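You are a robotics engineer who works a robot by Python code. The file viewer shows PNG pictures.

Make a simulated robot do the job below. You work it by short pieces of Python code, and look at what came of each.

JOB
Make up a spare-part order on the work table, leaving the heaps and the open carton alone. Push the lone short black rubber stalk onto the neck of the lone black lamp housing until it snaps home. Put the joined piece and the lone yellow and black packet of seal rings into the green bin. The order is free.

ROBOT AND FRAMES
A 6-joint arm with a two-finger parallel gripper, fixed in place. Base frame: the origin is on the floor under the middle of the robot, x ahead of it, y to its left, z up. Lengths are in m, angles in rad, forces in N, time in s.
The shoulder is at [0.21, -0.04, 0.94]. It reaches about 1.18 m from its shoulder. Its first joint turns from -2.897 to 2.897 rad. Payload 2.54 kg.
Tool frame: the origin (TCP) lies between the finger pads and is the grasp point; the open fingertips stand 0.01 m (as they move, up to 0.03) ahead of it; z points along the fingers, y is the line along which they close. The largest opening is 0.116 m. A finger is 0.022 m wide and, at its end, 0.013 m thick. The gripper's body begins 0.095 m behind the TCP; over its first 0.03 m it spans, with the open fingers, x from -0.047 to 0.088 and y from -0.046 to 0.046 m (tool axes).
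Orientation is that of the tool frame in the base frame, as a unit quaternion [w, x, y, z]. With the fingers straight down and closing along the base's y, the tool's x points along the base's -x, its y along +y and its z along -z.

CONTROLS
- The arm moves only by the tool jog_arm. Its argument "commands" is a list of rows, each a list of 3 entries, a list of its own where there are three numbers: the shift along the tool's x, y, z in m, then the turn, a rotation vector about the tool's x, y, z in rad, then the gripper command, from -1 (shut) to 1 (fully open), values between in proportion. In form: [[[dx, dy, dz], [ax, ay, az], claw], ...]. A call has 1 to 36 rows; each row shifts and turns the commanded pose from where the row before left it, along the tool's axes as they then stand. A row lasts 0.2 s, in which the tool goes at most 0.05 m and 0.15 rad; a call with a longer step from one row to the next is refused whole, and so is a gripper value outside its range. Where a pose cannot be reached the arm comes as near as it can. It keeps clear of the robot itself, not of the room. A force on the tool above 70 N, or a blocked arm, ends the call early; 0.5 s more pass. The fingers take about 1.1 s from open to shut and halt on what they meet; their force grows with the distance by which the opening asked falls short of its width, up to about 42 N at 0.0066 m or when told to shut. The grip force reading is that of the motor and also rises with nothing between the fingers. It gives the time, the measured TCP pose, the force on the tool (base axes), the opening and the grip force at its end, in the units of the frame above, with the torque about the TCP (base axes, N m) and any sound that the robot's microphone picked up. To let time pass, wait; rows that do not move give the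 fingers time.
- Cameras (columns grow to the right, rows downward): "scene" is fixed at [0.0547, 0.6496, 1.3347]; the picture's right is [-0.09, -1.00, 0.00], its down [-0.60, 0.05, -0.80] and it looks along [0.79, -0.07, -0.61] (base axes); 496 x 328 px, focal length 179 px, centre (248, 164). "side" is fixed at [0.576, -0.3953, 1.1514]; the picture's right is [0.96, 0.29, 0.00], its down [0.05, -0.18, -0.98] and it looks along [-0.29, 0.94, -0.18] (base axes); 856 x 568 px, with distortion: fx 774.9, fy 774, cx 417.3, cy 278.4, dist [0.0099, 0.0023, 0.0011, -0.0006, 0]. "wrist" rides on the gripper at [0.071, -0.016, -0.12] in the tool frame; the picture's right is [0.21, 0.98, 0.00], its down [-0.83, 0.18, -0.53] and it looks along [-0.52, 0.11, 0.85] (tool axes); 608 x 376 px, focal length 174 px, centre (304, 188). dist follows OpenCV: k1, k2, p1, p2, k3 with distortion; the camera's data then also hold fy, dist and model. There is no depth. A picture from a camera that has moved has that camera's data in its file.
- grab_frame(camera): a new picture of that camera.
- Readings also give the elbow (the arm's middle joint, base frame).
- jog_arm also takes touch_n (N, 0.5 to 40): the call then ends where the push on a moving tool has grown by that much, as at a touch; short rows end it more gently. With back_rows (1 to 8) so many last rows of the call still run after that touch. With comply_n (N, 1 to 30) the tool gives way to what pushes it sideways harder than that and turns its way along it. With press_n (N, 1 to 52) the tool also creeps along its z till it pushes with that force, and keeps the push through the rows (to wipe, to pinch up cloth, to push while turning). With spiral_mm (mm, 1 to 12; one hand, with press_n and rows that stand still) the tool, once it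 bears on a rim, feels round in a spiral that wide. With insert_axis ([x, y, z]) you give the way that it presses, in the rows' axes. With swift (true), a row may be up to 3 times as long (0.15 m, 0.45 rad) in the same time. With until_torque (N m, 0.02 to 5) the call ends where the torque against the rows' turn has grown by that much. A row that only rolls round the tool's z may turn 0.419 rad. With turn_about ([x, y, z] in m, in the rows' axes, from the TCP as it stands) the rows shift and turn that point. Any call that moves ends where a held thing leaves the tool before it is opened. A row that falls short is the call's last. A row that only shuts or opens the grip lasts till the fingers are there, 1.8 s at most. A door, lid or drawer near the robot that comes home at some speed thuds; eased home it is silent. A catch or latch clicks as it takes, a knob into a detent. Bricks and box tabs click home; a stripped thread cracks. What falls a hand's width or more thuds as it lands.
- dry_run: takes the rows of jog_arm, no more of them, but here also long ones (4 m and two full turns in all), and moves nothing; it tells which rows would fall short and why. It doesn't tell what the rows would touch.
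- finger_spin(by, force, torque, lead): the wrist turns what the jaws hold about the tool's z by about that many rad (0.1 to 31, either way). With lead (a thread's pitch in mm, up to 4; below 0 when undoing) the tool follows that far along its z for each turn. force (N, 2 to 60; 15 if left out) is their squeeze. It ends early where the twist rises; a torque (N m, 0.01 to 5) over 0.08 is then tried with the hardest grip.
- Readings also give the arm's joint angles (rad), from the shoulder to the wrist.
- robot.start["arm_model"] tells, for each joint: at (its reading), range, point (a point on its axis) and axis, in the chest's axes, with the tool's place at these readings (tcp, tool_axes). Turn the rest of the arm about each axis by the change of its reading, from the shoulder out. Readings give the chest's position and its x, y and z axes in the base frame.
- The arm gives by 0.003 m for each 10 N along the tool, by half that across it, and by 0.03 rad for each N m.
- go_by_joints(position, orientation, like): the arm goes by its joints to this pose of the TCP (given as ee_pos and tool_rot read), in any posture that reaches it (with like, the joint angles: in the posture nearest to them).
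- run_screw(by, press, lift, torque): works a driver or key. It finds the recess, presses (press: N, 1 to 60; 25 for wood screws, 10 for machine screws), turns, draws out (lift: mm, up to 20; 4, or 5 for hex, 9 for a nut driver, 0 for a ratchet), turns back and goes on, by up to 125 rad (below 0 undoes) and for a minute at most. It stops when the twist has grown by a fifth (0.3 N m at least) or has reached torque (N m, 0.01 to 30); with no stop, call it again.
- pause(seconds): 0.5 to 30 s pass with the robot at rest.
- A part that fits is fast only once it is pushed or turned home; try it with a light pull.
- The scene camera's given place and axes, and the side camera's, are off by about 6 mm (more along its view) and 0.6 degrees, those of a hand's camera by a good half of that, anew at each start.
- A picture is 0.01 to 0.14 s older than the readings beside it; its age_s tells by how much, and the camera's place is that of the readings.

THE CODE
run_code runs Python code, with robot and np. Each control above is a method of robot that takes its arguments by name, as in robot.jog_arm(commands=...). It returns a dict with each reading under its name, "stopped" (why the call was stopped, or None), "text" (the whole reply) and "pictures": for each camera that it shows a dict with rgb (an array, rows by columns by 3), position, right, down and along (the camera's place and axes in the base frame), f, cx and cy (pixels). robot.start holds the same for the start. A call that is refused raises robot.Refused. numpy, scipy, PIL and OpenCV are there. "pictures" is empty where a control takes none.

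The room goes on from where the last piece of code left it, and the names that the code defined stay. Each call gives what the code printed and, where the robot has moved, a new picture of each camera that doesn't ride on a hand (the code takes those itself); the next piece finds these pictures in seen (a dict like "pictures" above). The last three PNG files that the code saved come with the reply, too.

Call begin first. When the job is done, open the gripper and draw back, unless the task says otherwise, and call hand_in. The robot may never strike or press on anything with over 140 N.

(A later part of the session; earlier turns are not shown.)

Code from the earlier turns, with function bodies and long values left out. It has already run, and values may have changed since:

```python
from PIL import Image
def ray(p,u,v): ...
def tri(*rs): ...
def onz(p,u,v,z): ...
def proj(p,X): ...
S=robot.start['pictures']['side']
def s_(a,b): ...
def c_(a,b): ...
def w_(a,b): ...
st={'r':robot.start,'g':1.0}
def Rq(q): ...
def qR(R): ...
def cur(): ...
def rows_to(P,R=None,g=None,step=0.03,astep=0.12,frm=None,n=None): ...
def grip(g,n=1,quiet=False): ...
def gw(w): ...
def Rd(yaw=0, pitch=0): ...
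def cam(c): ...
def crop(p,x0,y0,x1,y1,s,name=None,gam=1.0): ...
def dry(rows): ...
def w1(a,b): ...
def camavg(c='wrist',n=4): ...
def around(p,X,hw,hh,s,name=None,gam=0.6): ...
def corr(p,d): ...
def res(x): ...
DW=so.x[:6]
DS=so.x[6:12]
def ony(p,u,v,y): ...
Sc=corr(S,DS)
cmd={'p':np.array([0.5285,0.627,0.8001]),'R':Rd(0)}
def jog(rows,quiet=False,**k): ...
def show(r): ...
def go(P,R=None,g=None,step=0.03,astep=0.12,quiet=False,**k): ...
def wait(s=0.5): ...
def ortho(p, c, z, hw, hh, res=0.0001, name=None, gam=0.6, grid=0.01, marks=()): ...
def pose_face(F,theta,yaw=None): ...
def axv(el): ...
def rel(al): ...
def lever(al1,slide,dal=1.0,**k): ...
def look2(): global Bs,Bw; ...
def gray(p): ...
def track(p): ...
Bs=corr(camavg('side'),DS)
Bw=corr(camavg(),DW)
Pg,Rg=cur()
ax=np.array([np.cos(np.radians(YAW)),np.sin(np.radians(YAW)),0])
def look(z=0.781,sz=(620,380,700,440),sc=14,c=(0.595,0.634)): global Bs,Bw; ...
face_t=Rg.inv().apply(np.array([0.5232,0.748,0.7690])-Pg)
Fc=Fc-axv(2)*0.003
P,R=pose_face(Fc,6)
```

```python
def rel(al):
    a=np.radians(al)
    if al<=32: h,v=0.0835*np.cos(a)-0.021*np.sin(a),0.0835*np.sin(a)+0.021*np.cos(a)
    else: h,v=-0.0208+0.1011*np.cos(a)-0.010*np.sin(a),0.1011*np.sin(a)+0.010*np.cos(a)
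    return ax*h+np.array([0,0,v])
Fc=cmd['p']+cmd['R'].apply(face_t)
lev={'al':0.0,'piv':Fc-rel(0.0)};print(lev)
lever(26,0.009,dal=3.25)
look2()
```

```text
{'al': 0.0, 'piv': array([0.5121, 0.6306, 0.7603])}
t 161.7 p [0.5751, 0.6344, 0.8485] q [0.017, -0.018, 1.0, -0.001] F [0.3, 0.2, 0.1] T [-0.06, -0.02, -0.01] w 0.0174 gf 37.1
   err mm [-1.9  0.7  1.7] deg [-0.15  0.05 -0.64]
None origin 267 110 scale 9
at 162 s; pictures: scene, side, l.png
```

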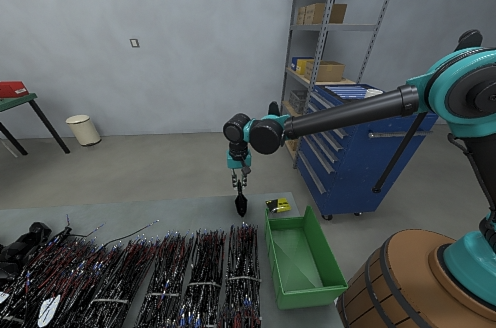

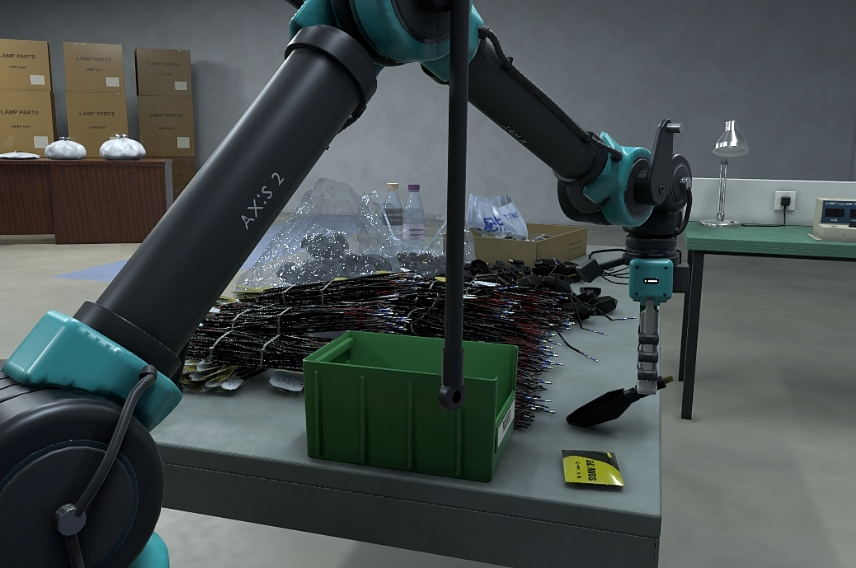

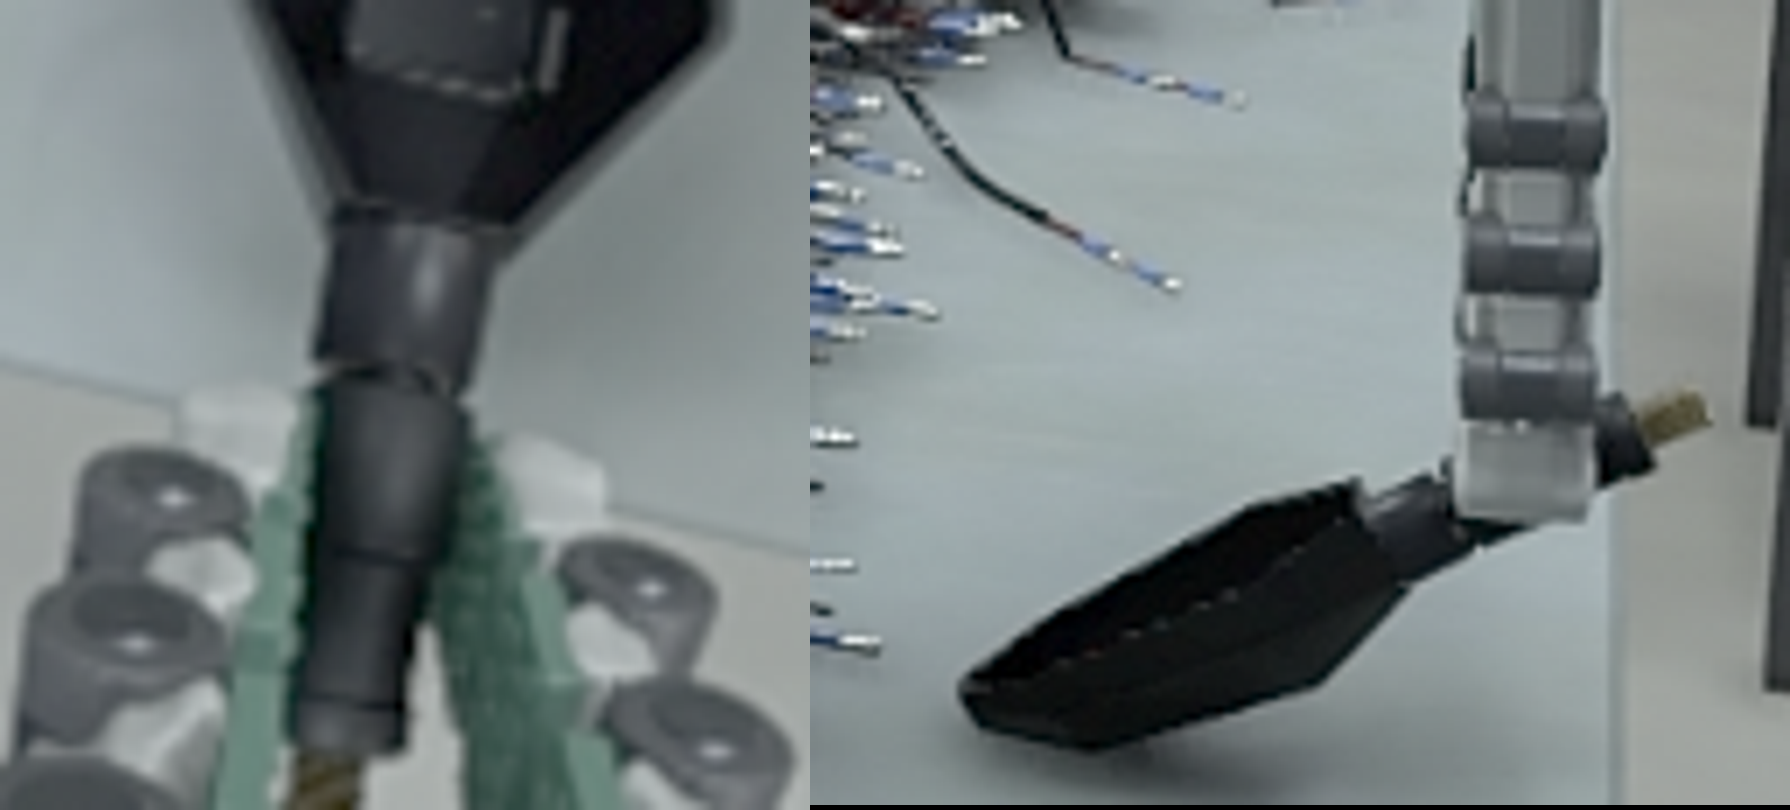

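```python
r=lever(50,0.004,dal=2.4,touch_n=12)
wait()
def look2():
    global Bw,Bs
    Bw=corr(camavg(),DW);Bs=corr(camavg('side',6),DS)
    F=cur()[0]+cur()[1].apply(face_t)
    a=around(Bw,F,45,45,9,None,0.55)
    b=crop(Bs,540,305,680,435,6.2,None,0.6)
    M=Image.new('RGB',(810+870,810));M.paste(a,(0,0));M.paste(b,(810,0));M.save('l.png')
look2()
```

```text
t 164.4 p [0.5305, 0.632, 0.8779] q [0.223, -0.02, 0.975, 0.005] F [0.5, 0.3, 0.8] T [0.01, 0.0, 0.0] w 0.0174 gf 36.0
   err mm [0.1 0.5 2.1] deg [ 0.04  0.23 -0.34]
t 164.9 p [0.5306, 0.632, 0.8777] q [0.223, -0.019, 0.975, 0.004] F [0.3, -0.5, -0.5] T [0.0, -0.01, 0.01] w 0.0174 gf 36.6
   > mean force: [0.23, -0.1, -0.13]
None origin 265 112 scale 9
at 165 s; pictures: scene, side, l.png
```

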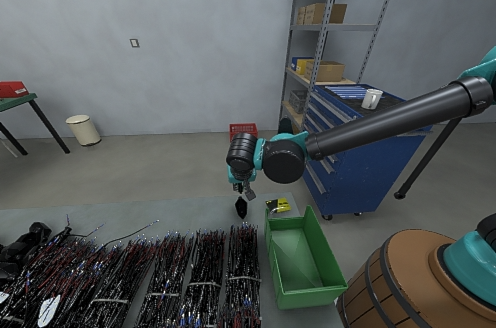

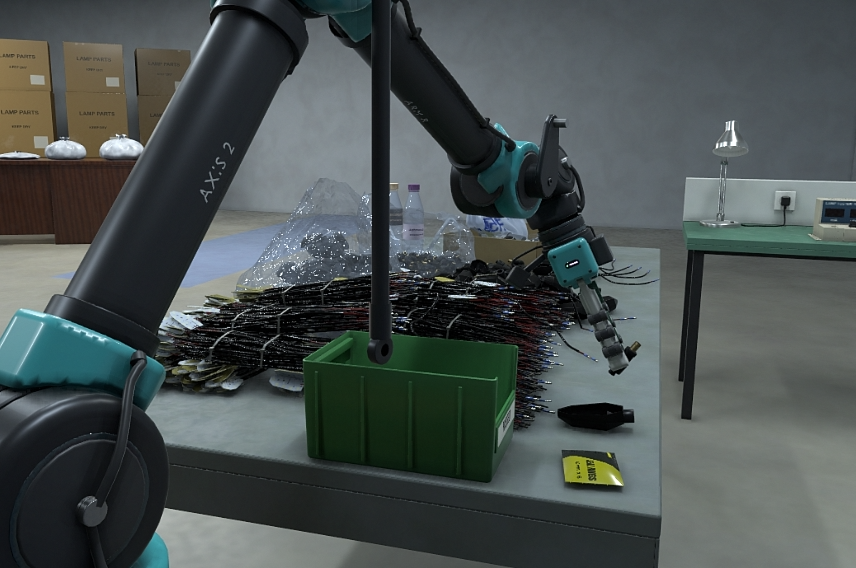

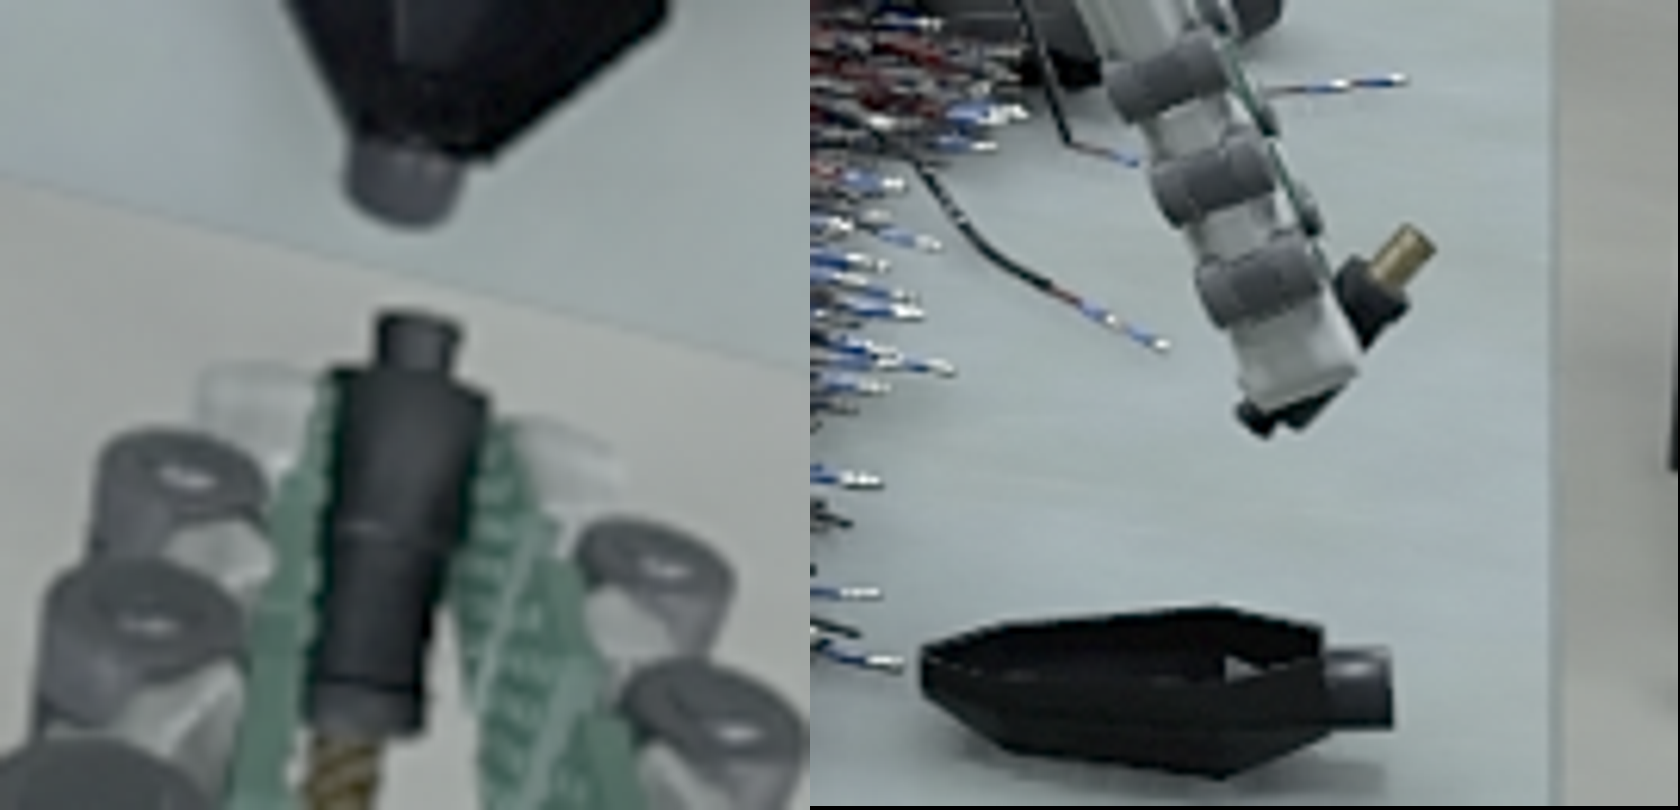

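```python
go([0.56,0.633,0.87],Rd(0,10),step=0.015,astep=0.1,quiet=True)
go([0.55,0.655,0.83],Rd(0,10),step=0.015,quiet=True)
wait()
Bw=corr(camavg(),DW)
ortho(Bw,[0.50,0.63],0.776,0.08,0.045,name='o1.png')
Bs=corr(camavg('side',6),DS)
M=Image.new('RGB',(1200,1000))
M.paste(crop(S,530,390,650,440,10,None,0.6),(0,0));M.paste(crop(Bs,530,390,650,440,10,None,0.6),(0,500));M.save('s.png')
```

```text
t 168.5 p [0.5493, 0.6555, 0.829] q [-0.087, 0.001, 0.996, 0.001] F [1.0, 0.5, -0.8] T [0.0, -0.01, 0.01] w 0.0174 gf 36.8
   > mean force: [0.07, 0.1, -0.34]
o1.png x0 0.4200 y0 0.6750 res 0.0001
at 169 s; pictures: scene, side, o1.png, s.png
```

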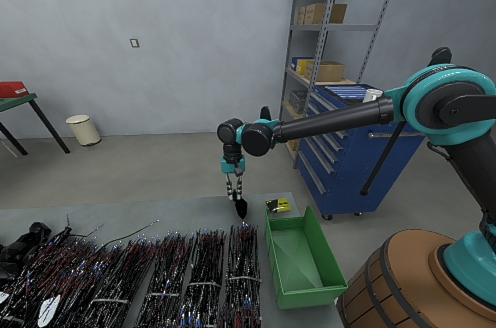

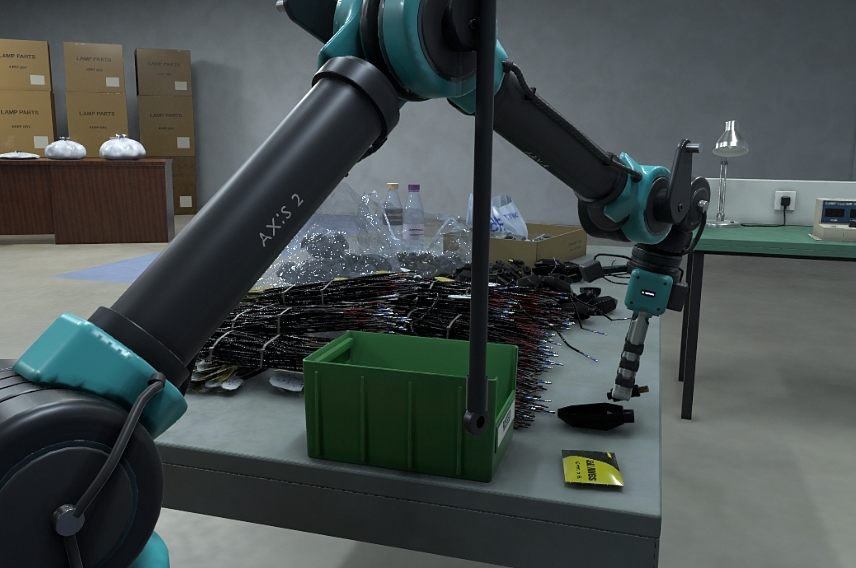

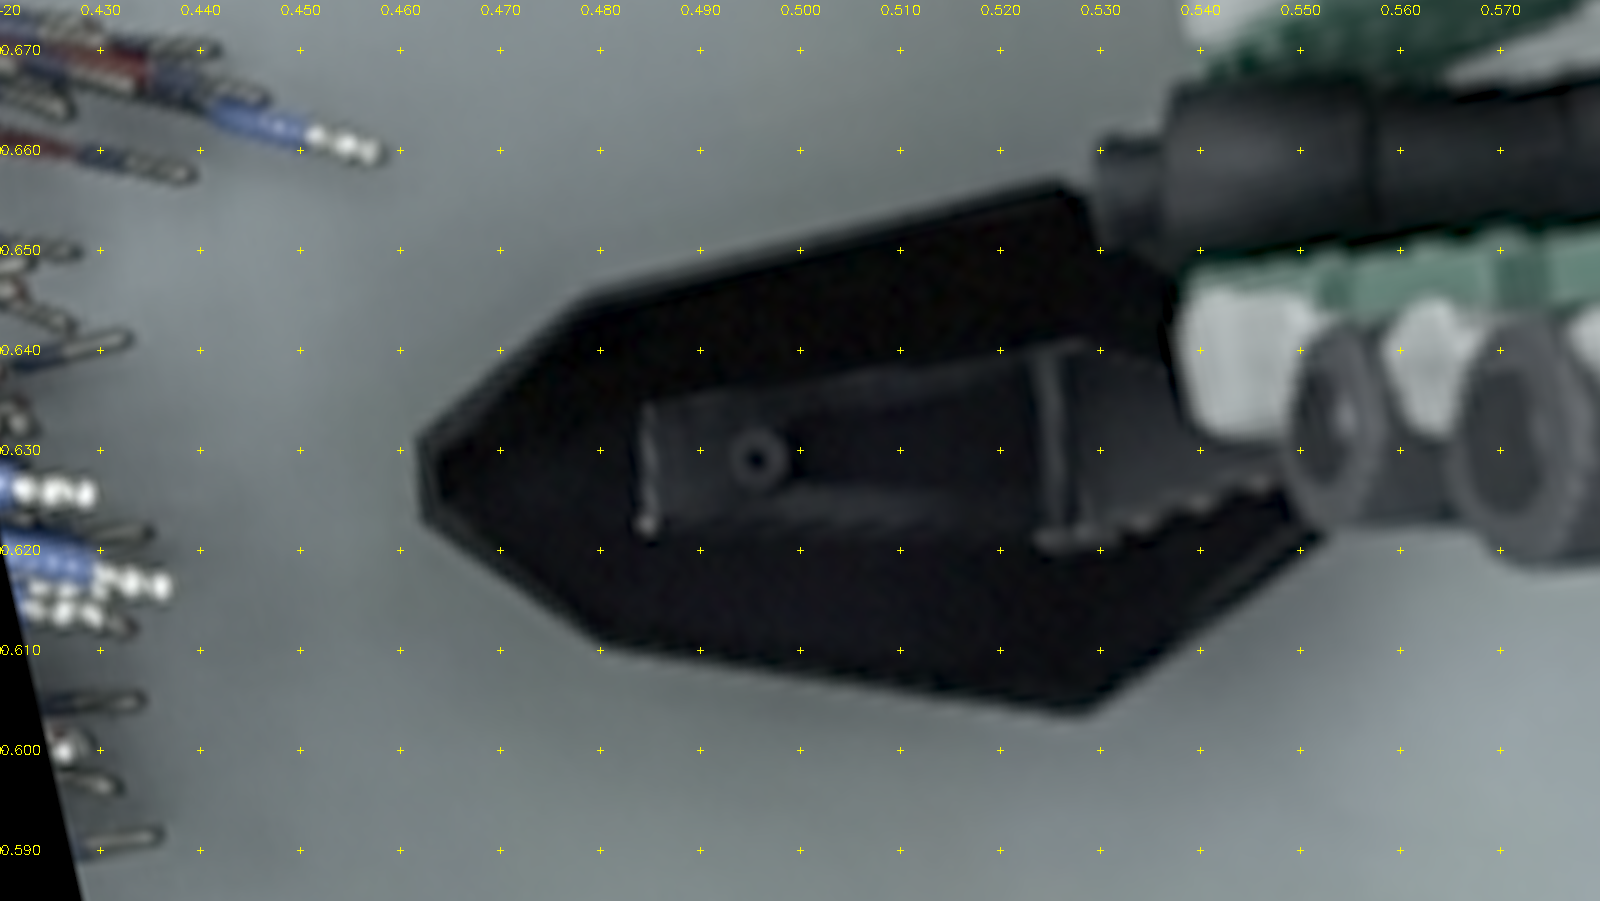

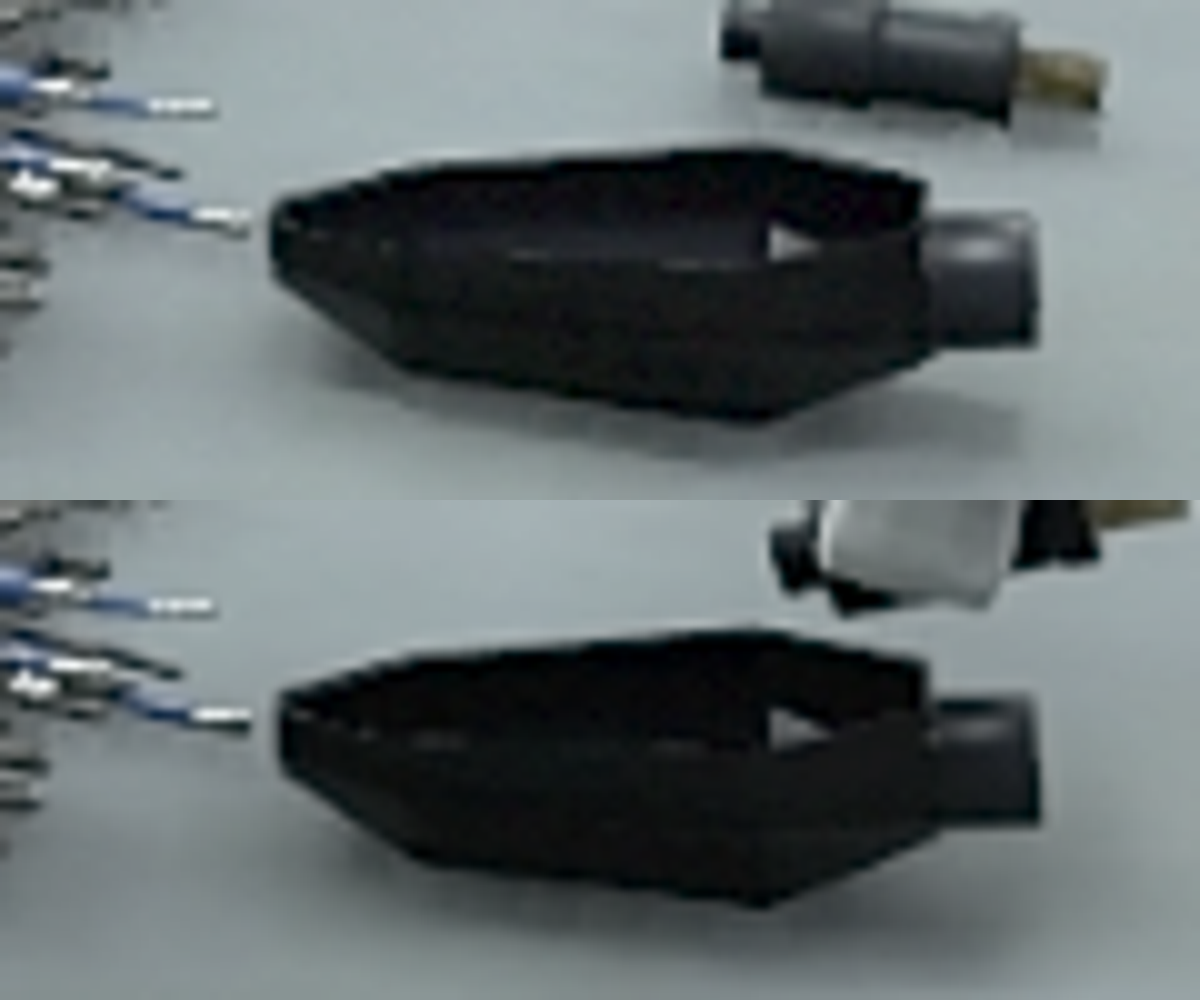

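```python
go([0.55,0.66,0.855],Rd(0,15),step=0.015,astep=0.08,quiet=True)
go([0.546,0.7488,0.85],Rd(0,30),step=0.015,astep=0.08,quiet=True)
go([0.546,0.7488,0.798],Rd(0,30),step=0.008,quiet=True)
r=go([0.546,0.7488,0.7905],Rd(0,30),step=0.001,touch_n=3)
grip(gw(0.021),quiet=True);grip(gw(0.028))
go(cmd['p']+[0,0,0.07],Rd(0,30),step=0.01,quiet=True)
go([0.53,0.60,0.90],Rd(45),g=1.0,step=0.02,quiet=True)
go([0.52,0.50,0.88],Rd(90),step=0.02,quiet=True)
go([0.53,0.52,0.84],Rd(90),step=0.015)
wait()
Bw=corr(camavg(),DW);K1=Bw
ortho(Bw,[0.49,0.49],0.766,0.11,0.09,res=0.0002,name='o1.png',grid=0.02,gam=0.8)
crop(Bw,0,0,608,376,2,'w.png')
```

```text
t 175.1 p [0.546, 0.7492, 0.7918] q [-0.259, 0.002, 0.966, 0.0] F [0.8, -0.7, 0.5] T [0.0, 0.02, 0.01] w 0.0174 gf 36.7
   > stopped in row 8: the force on the tool changed by as much as was asked; the commanded pose now lies on the row's line, as far along as the tool got
   err mm [0. 0. 0.] deg [0. 0. 0.]
t 176.8 p [0.5456, 0.749, 0.7926] q [-0.26, 0.001, 0.966, 0.001] F [-0.2, 0.4, -0.3] T [0.03, -0.01, 0.0] w 0.0278 gf 0.1
   > mean force: [0.08, 0.13, -0.13]
   err mm [-0.4 -0.2  0.8] deg [0.14 0.11 0.08]
t 183.7 p [0.5304, 0.5196, 0.8399] q [0.0, -0.707, 0.708, 0.003] F [-0.1, 0.4, -0.5] T [0.0, 0.01, -0.02] w 0.1158 gf 0.0
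   err mm [ 0.4 -0.4 -0.1] deg [ 0.24  0.24 -0.08]
t 184.2 p [0.5287, 0.5205, 0.8392] q [0.001, -0.707, 0.708, 0.002] F [0.0, 0.3, 0.2] T [-0.03, 0.0, 0.02] w 0.1158 gf 0.0
   > mean force: [0.38, 0.15, -0.44]
o1.png x0 0.3800 y0 0.5800 res 0.0002
at 184 s; pictures: scene, side, o1.png, w.png
```

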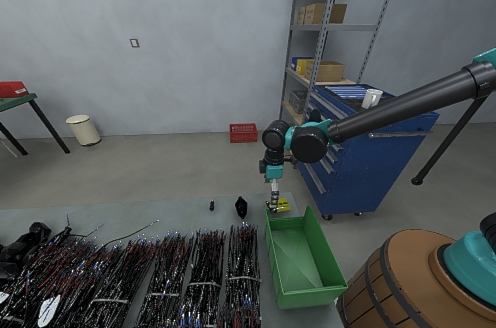

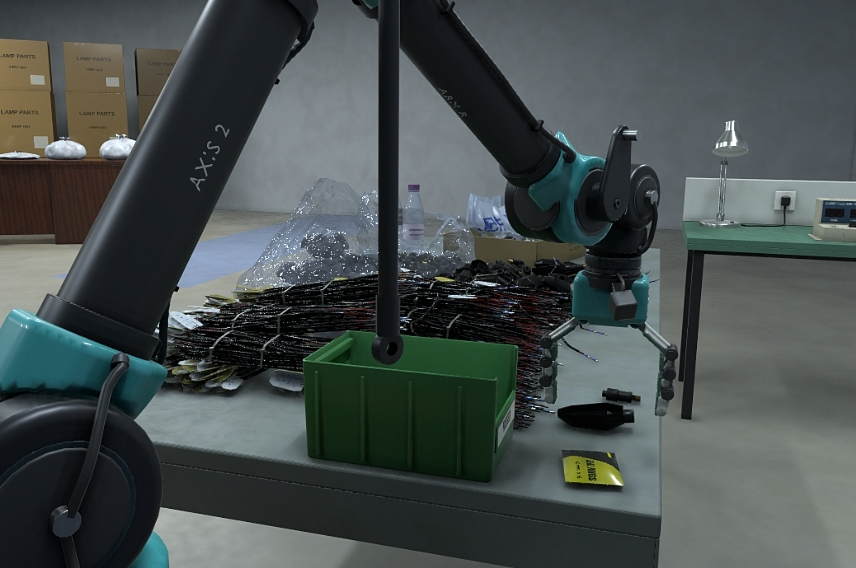

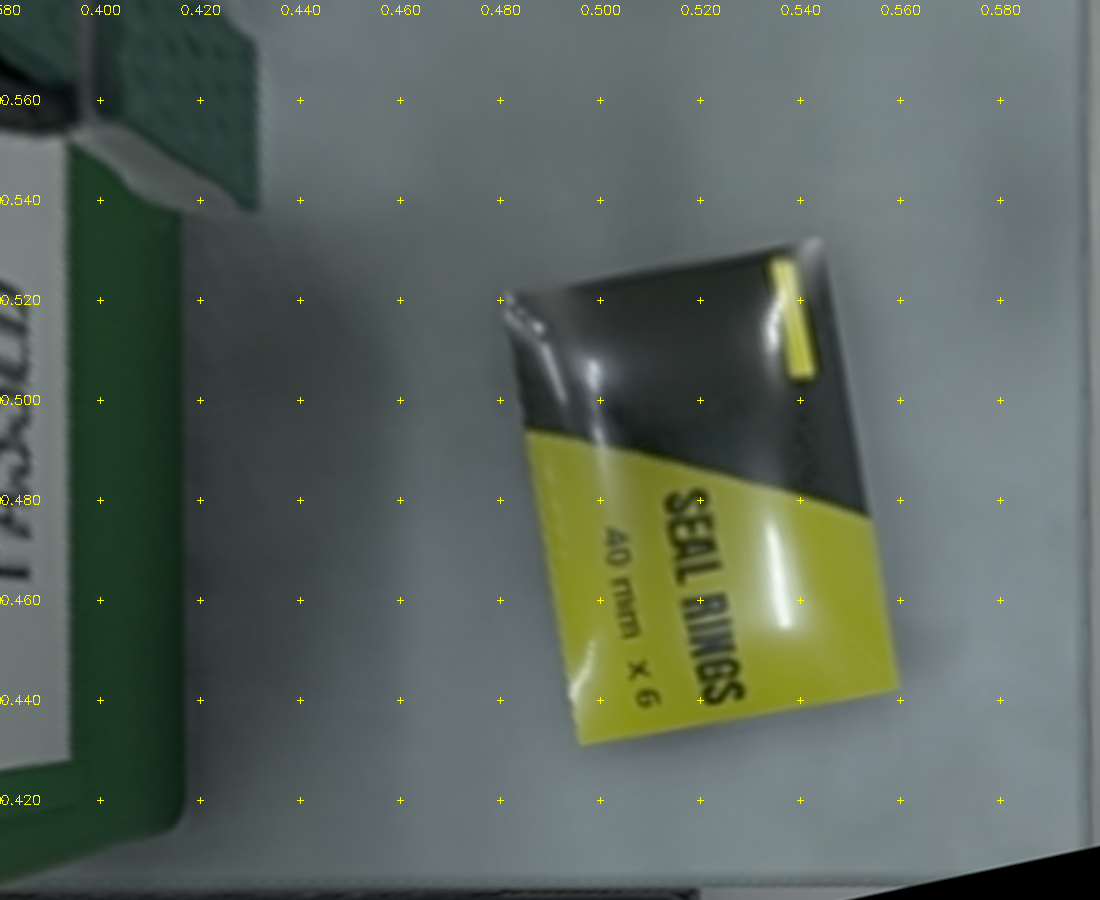

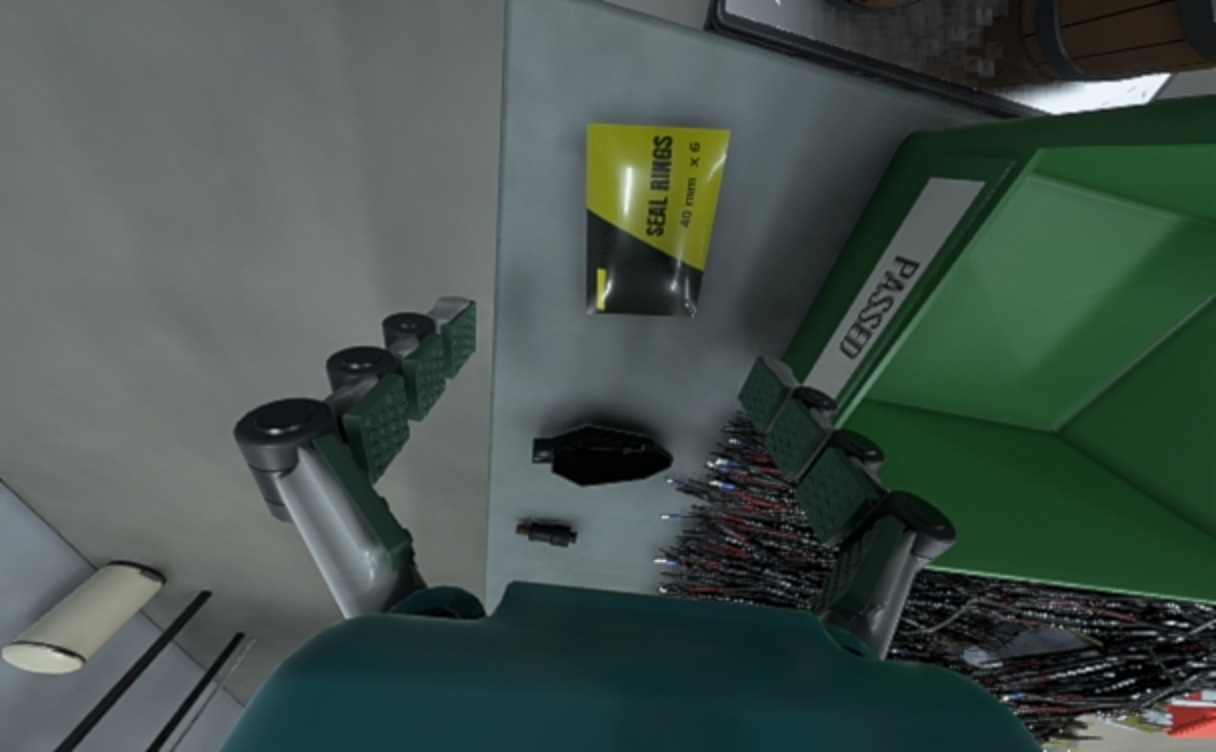

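```python
print('cam low',ony(Sc,622,320,0.44))
go([0.5204,0.482,0.84],Rd(100),g=gw(0.082),step=0.015,quiet=True)
go([0.5204,0.482,0.80],Rd(100),step=0.01,quiet=True)
go([0.5204,0.482,0.7885],Rd(100),step=0.002,touch_n=4)
Bw=corr(camavg(),DW)
ortho(Bw,[0.52,0.48],0.766,0.07,0.06,res=0.00015,name='o1.png',grid=0.02,gam=0.8)
for w in (0.070,0.063,0.061):
    grip(gw(w))
crop(camavg('side'),520,400,680,510,7,'s.png')
```

```text
cam low [0.5483 0.44   0.9562]
t 188.0 p [0.52, 0.4821, 0.7879] q [0.0, 0.764, -0.645, -0.003] F [0.3, 0.7, 0.2] T [0.01, 0.01, -0.03] w 0.0817 gf 0.1
   err mm [-0.4  0.1 -0.6] deg [ 0.22  0.26 -0.34]
o1.png x0 0.4500 y0 0.5400 res 0.00015
t 188.9 p [0.5198, 0.482, 0.7878] q [0.001, 0.767, -0.642, -0.004] F [-0.2, 0.5, -0.5] T [0.0, 0.01, 0.02] w 0.0699 gf 0.3
   > mean force: [0.1, -0.09, 0.46]
   err mm [-0.6  0.  -0.7] deg [0.21 0.42 0.14]
t 189.6 p [0.5205, 0.4828, 0.788] q [-0.002, 0.767, -0.642, 0.0] F [-0.3, 0.1, 0.2] T [-0.02, 0.03, -0.01] w 0.0641 gf 3.2
   > mean force: [0.12, -0.07, 0.69]
   err mm [ 0.1  0.8 -0.5] deg [ 0.18 -0.15  0.14]
t 190.2 p [0.5209, 0.4826, 0.788] q [0.0, 0.767, -0.642, 0.0] F [0.3, -0.2, 1.9] T [0.0, 0.06, -0.05] w 0.0641 gf 14.6
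   > mean force: [-0.46, 0.15, 1.5]
   err mm [ 0.5  0.6 -0.5] deg [ 0.   -0.    0.14]
at 190 s; pictures: scene, side, o1.png, s.png
```

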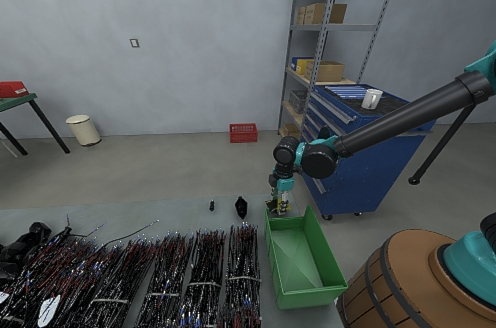

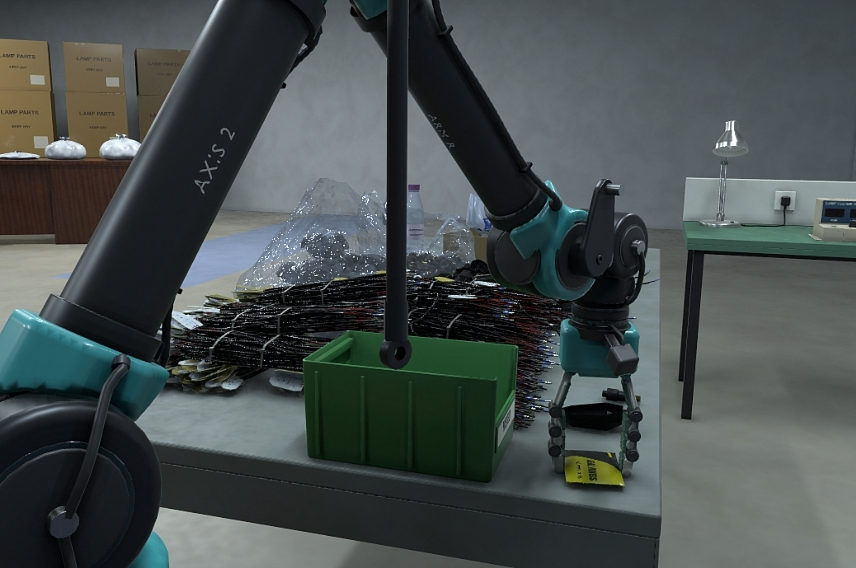

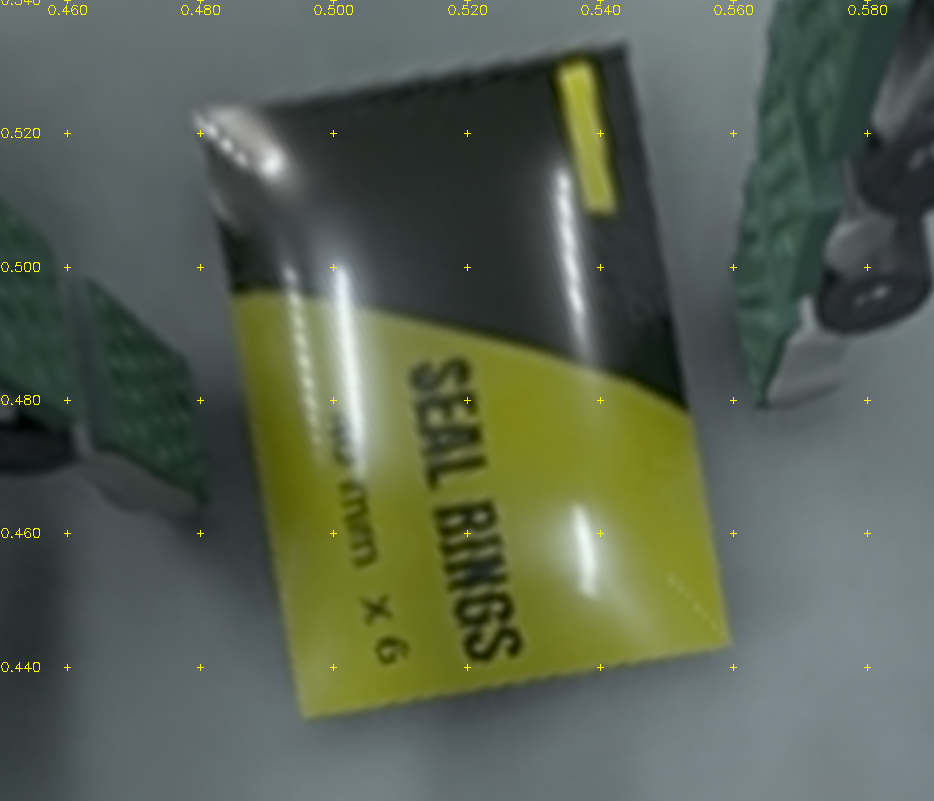

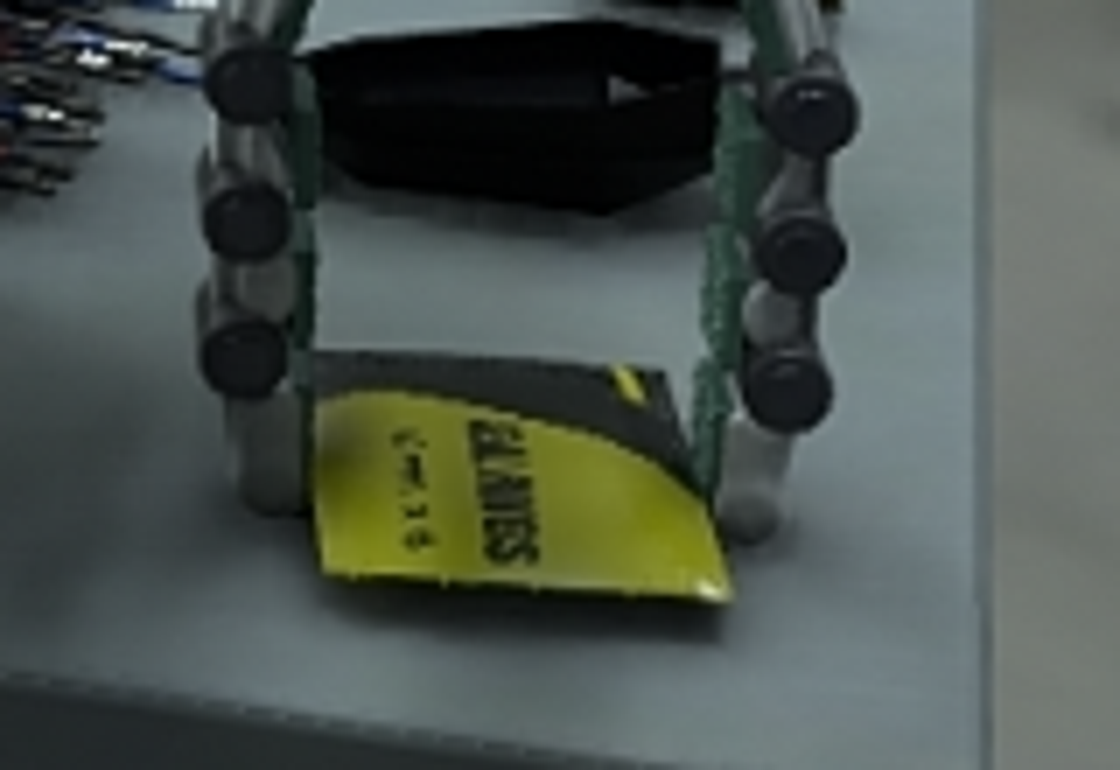

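```python
go([0.5204,0.482,0.81],Rd(100),step=0.005)
r=go([0.5204,0.485,0.95],Rd(90),step=0.02)
if r['width']>0.0625 and r['gripper_force']>5:
    go([0.275,0.491,0.95],Rd(90),step=0.02)
wait()
Bw=corr(camavg(),DW)
crop(Bw,0,0,608,376,2,'w.png')
ortho(Bw,[0.30,0.49],0.885,0.14,0.1,res=0.00025,name='o1.png',grid=0.02,gam=0.8)
print(st['r']['joint angles'],st['r']['elbow'])
```

```text
t 191.7 p [0.5204, 0.4816, 0.8099] q [0.0, 0.767, -0.642, 0.001] F [0.3, -0.6, 0.8] T [0.02, -0.02, 0.0] w 0.0641 gf 13.8
   err mm [ 0.  -0.4 -0.1] deg [-0.07 -0.09  0.14]
t 193.6 p [0.5198, 0.4859, 0.9496] q [0.0, -0.705, 0.709, 0.002] F [-0.6, 0.0, -0.4] T [0.0, -0.02, -0.02] w 0.0641 gf 14.1
   err mm [-0.6  0.9 -0.4] deg [ 0.16  0.16 -0.32]
t 196.7 p [0.274, 0.4926, 0.9506] q [0.0, -0.705, 0.709, 0.002] F [0.6, 0.2, -0.3] T [0.03, 0.01, 0.03] w 0.0641 gf 14.2
   err mm [-1.   1.6  0.6] deg [ 0.16  0.16 -0.32]
t 197.2 p [0.2743, 0.4926, 0.9506] q [0.0, -0.705, 0.709, 0.002] F [-0.8, 0.5, -0.6] T [0.02, 0.01, 0.02] w 0.0641 gf 14.3
   > mean force: [-0.21, 0.25, -0.24]
o1.png x0 0.1600 y0 0.5900 res 0.00025
[-1.45, 0.188, 0.0, 2.046, 0.003, 1.569, -0.119] [0.2215, 0.0428, 1.3792]
at 197 s; pictures: scene, side, w.png, o1.png
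```

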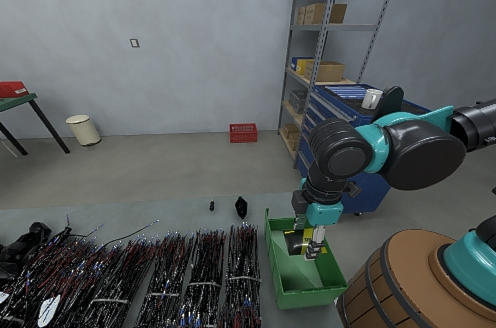

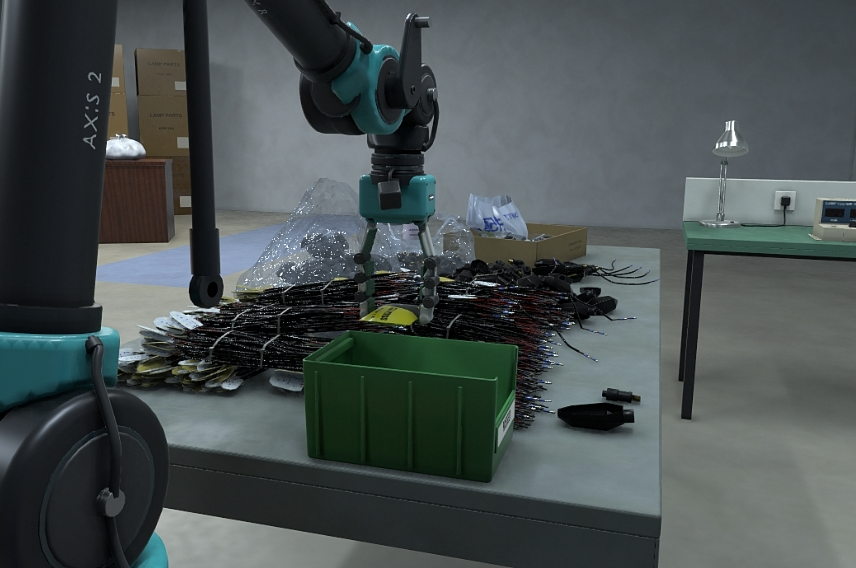

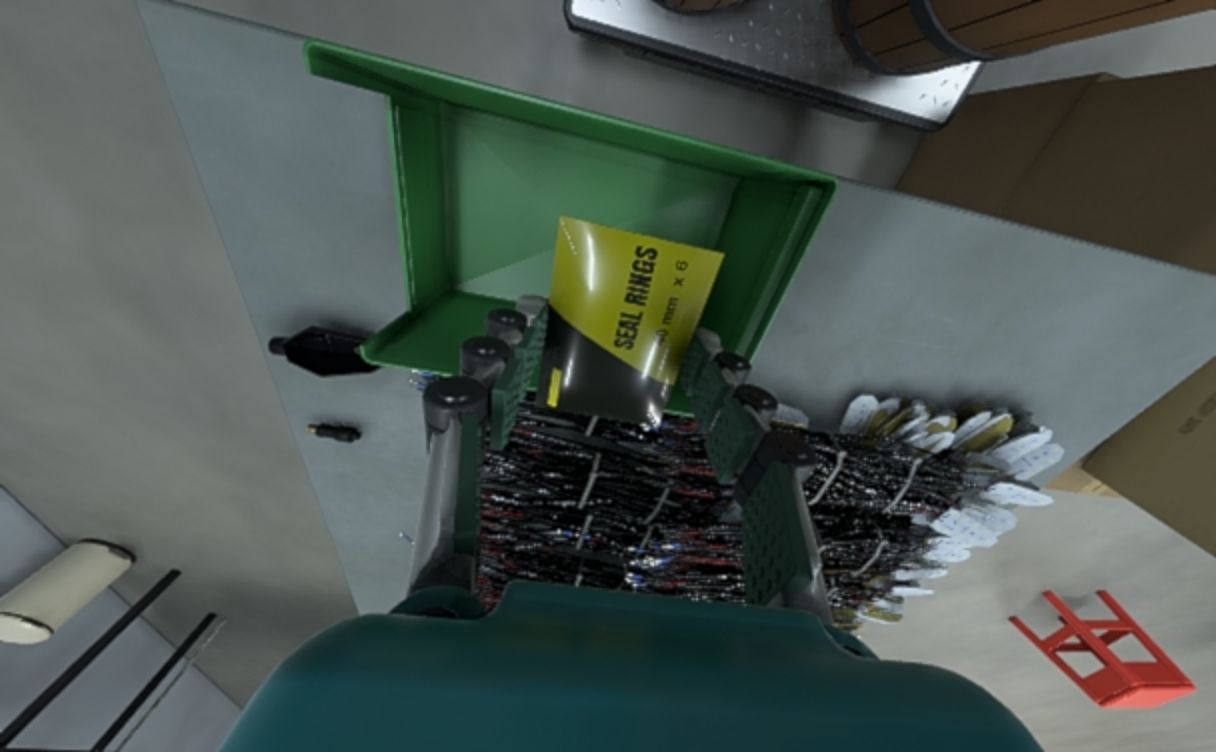

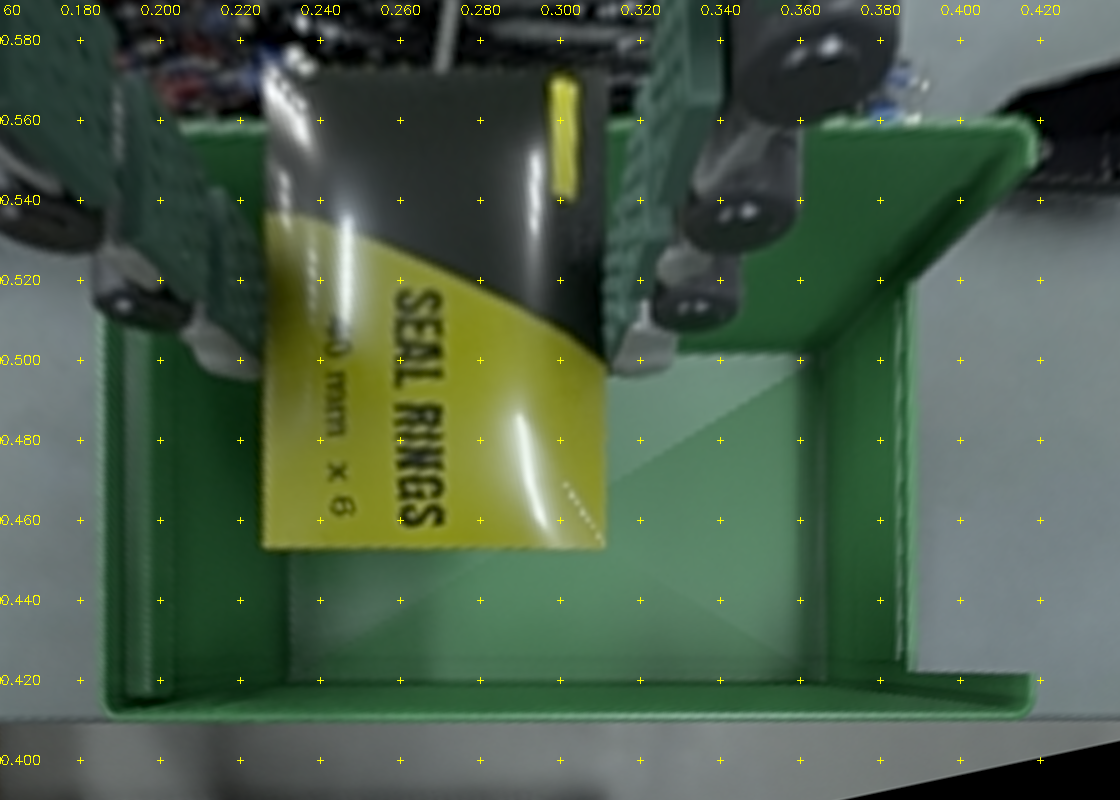

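```python
go([0.273,0.486,0.90],Rd(90),step=0.015,quiet=True)
r=go([0.273,0.486,0.805],Rd(90),step=0.005,touch_n=3)
if not r['stopped']:
    r=go([0.273,0.486,0.785],Rd(90),step=0.001,touch_n=2.5)
wait()
Bw=corr(camavg(),DW)
crop(Bw,0,0,608,376,2,'w.png')
```

```text
t 202.5 p [0.2723, 0.4867, 0.8035] q [-0.001, -0.706, 0.708, 0.002] F [0.7, 0.1, 0.9] T [-0.02, 0.02, -0.01] w 0.0641 gf 14.0
   err mm [-0.7  0.7 -1.5] deg [ 0.08  0.24 -0.16]
t 205.9 p [0.2717, 0.487, 0.7916] q [0.0, -0.706, 0.708, 0.001] F [0.4, -0.2, 1.0] T [0.02, -0.04, 0.0] w 0.0641 gf 14.1
   > stopped in row 14: the force on the tool changed by as much as was asked; the commanded pose now lies on the row's line, as far along as the tool got
   err mm [0. 0. 0.] deg [0. 0. 0.]
t 206.4 p [0.2717, 0.487, 0.7916] q [0.0, -0.706, 0.708, 0.001] F [0.7, -0.4, 1.9] T [0.04, -0.04, -0.02] w 0.0641 gf 14.1
   > mean force: [0.41, -0.43, 1.45]
at 206 s; pictures: scene, side, w.png
```

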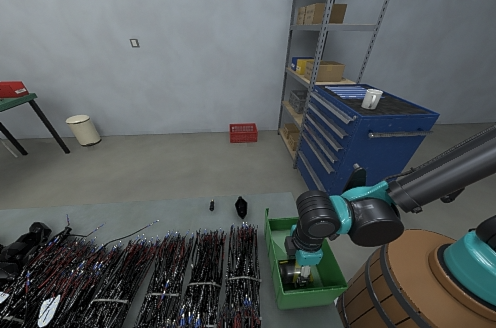

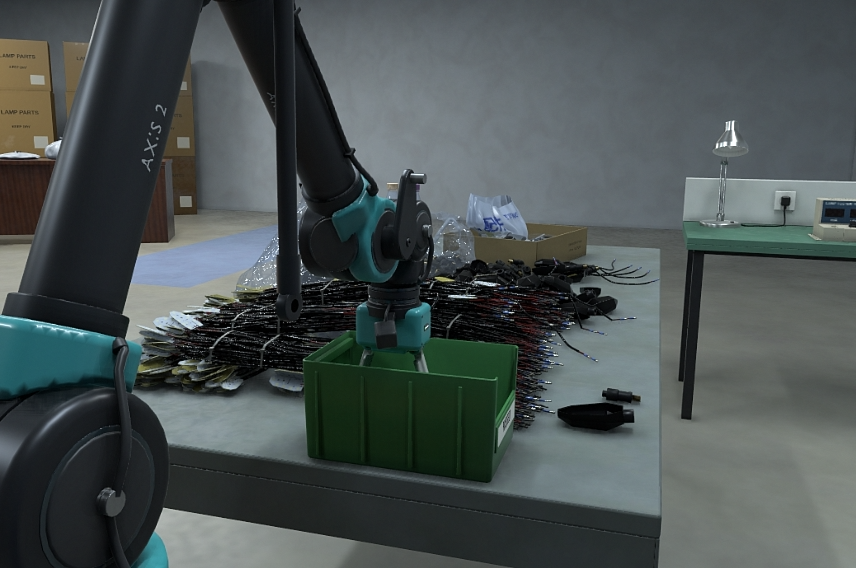

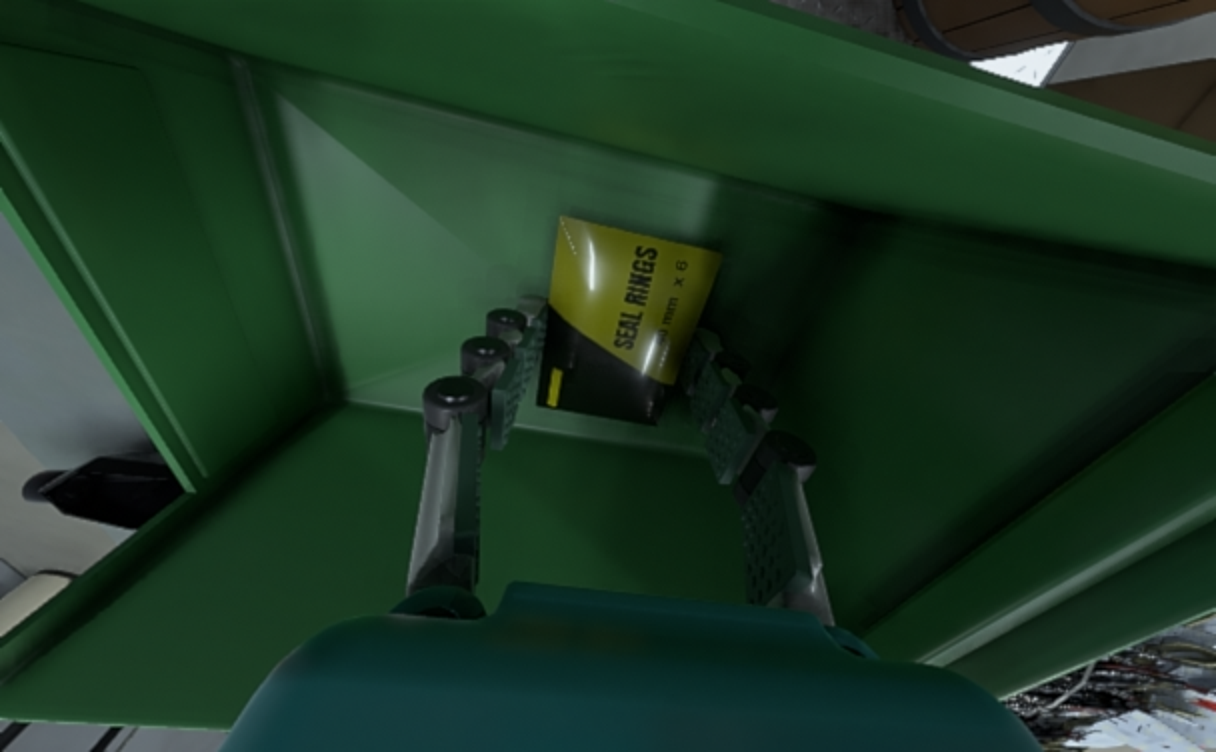

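```python
grip(gw(0.068),quiet=True);grip(gw(0.074))
go([0.273,0.486,0.95],Rd(90),step=0.015,quiet=True)
Bw=corr(camavg(),DW);crop(Bw,0,0,608,376,2,'w.png')
go([0.55,0.60,0.95],Rd(20),g=gw(0.035),step=0.03,quiet=True)
go([0.566,0.631,0.84],Rd(2.7),step=0.02,quiet=True)
go([0.566,0.631,0.80],Rd(2.7),step=0.005,touch_n=4)
wait()
Bw=corr(camavg(),DW)
ortho(Bw,[0.53,0.63],0.781,0.075,0.04,name='o1.png')
Bs=corr(camavg('side'),DS);crop(Bs,545,340,685,440,8,'s.png',0.6)
```

```text
t 207.8 p [0.2717, 0.4875, 0.7917] q [-0.001, -0.706, 0.708, 0.001] F [-0.6, -0.4, 0.2] T [-0.02, -0.01, 0.0] w 0.0739 gf 1.0
   > mean force: [-0.16, -0.12, 0.07]
   err mm [0.  0.5 0.1] deg [-0.08  0.08  0.  ]
t 216.9 p [0.5668, 0.6314, 0.8012] q [0.002, -0.024, 1.0, 0.001] F [-0.3, -0.1, -0.3] T [-0.01, 0.02, 0.0] w 0.0349 gf 0.1
   err mm [0.8 0.4 1.2] deg [ 0.12 -0.23  0.05]
t 217.4 p [0.5668, 0.6314, 0.8014] q [0.002, -0.024, 1.0, 0.001] F [-0.8, 0.8, 0.0] T [0.01, 0.0, 0.01] w 0.0349 gf 0.1
   > mean force: [-0.14, -0.37, -0.05]
o1.png x0 0.4550 y0 0.6700 res 0.0001
at 217 s; pictures: scene, side, w.png, o1.png, s.png
```

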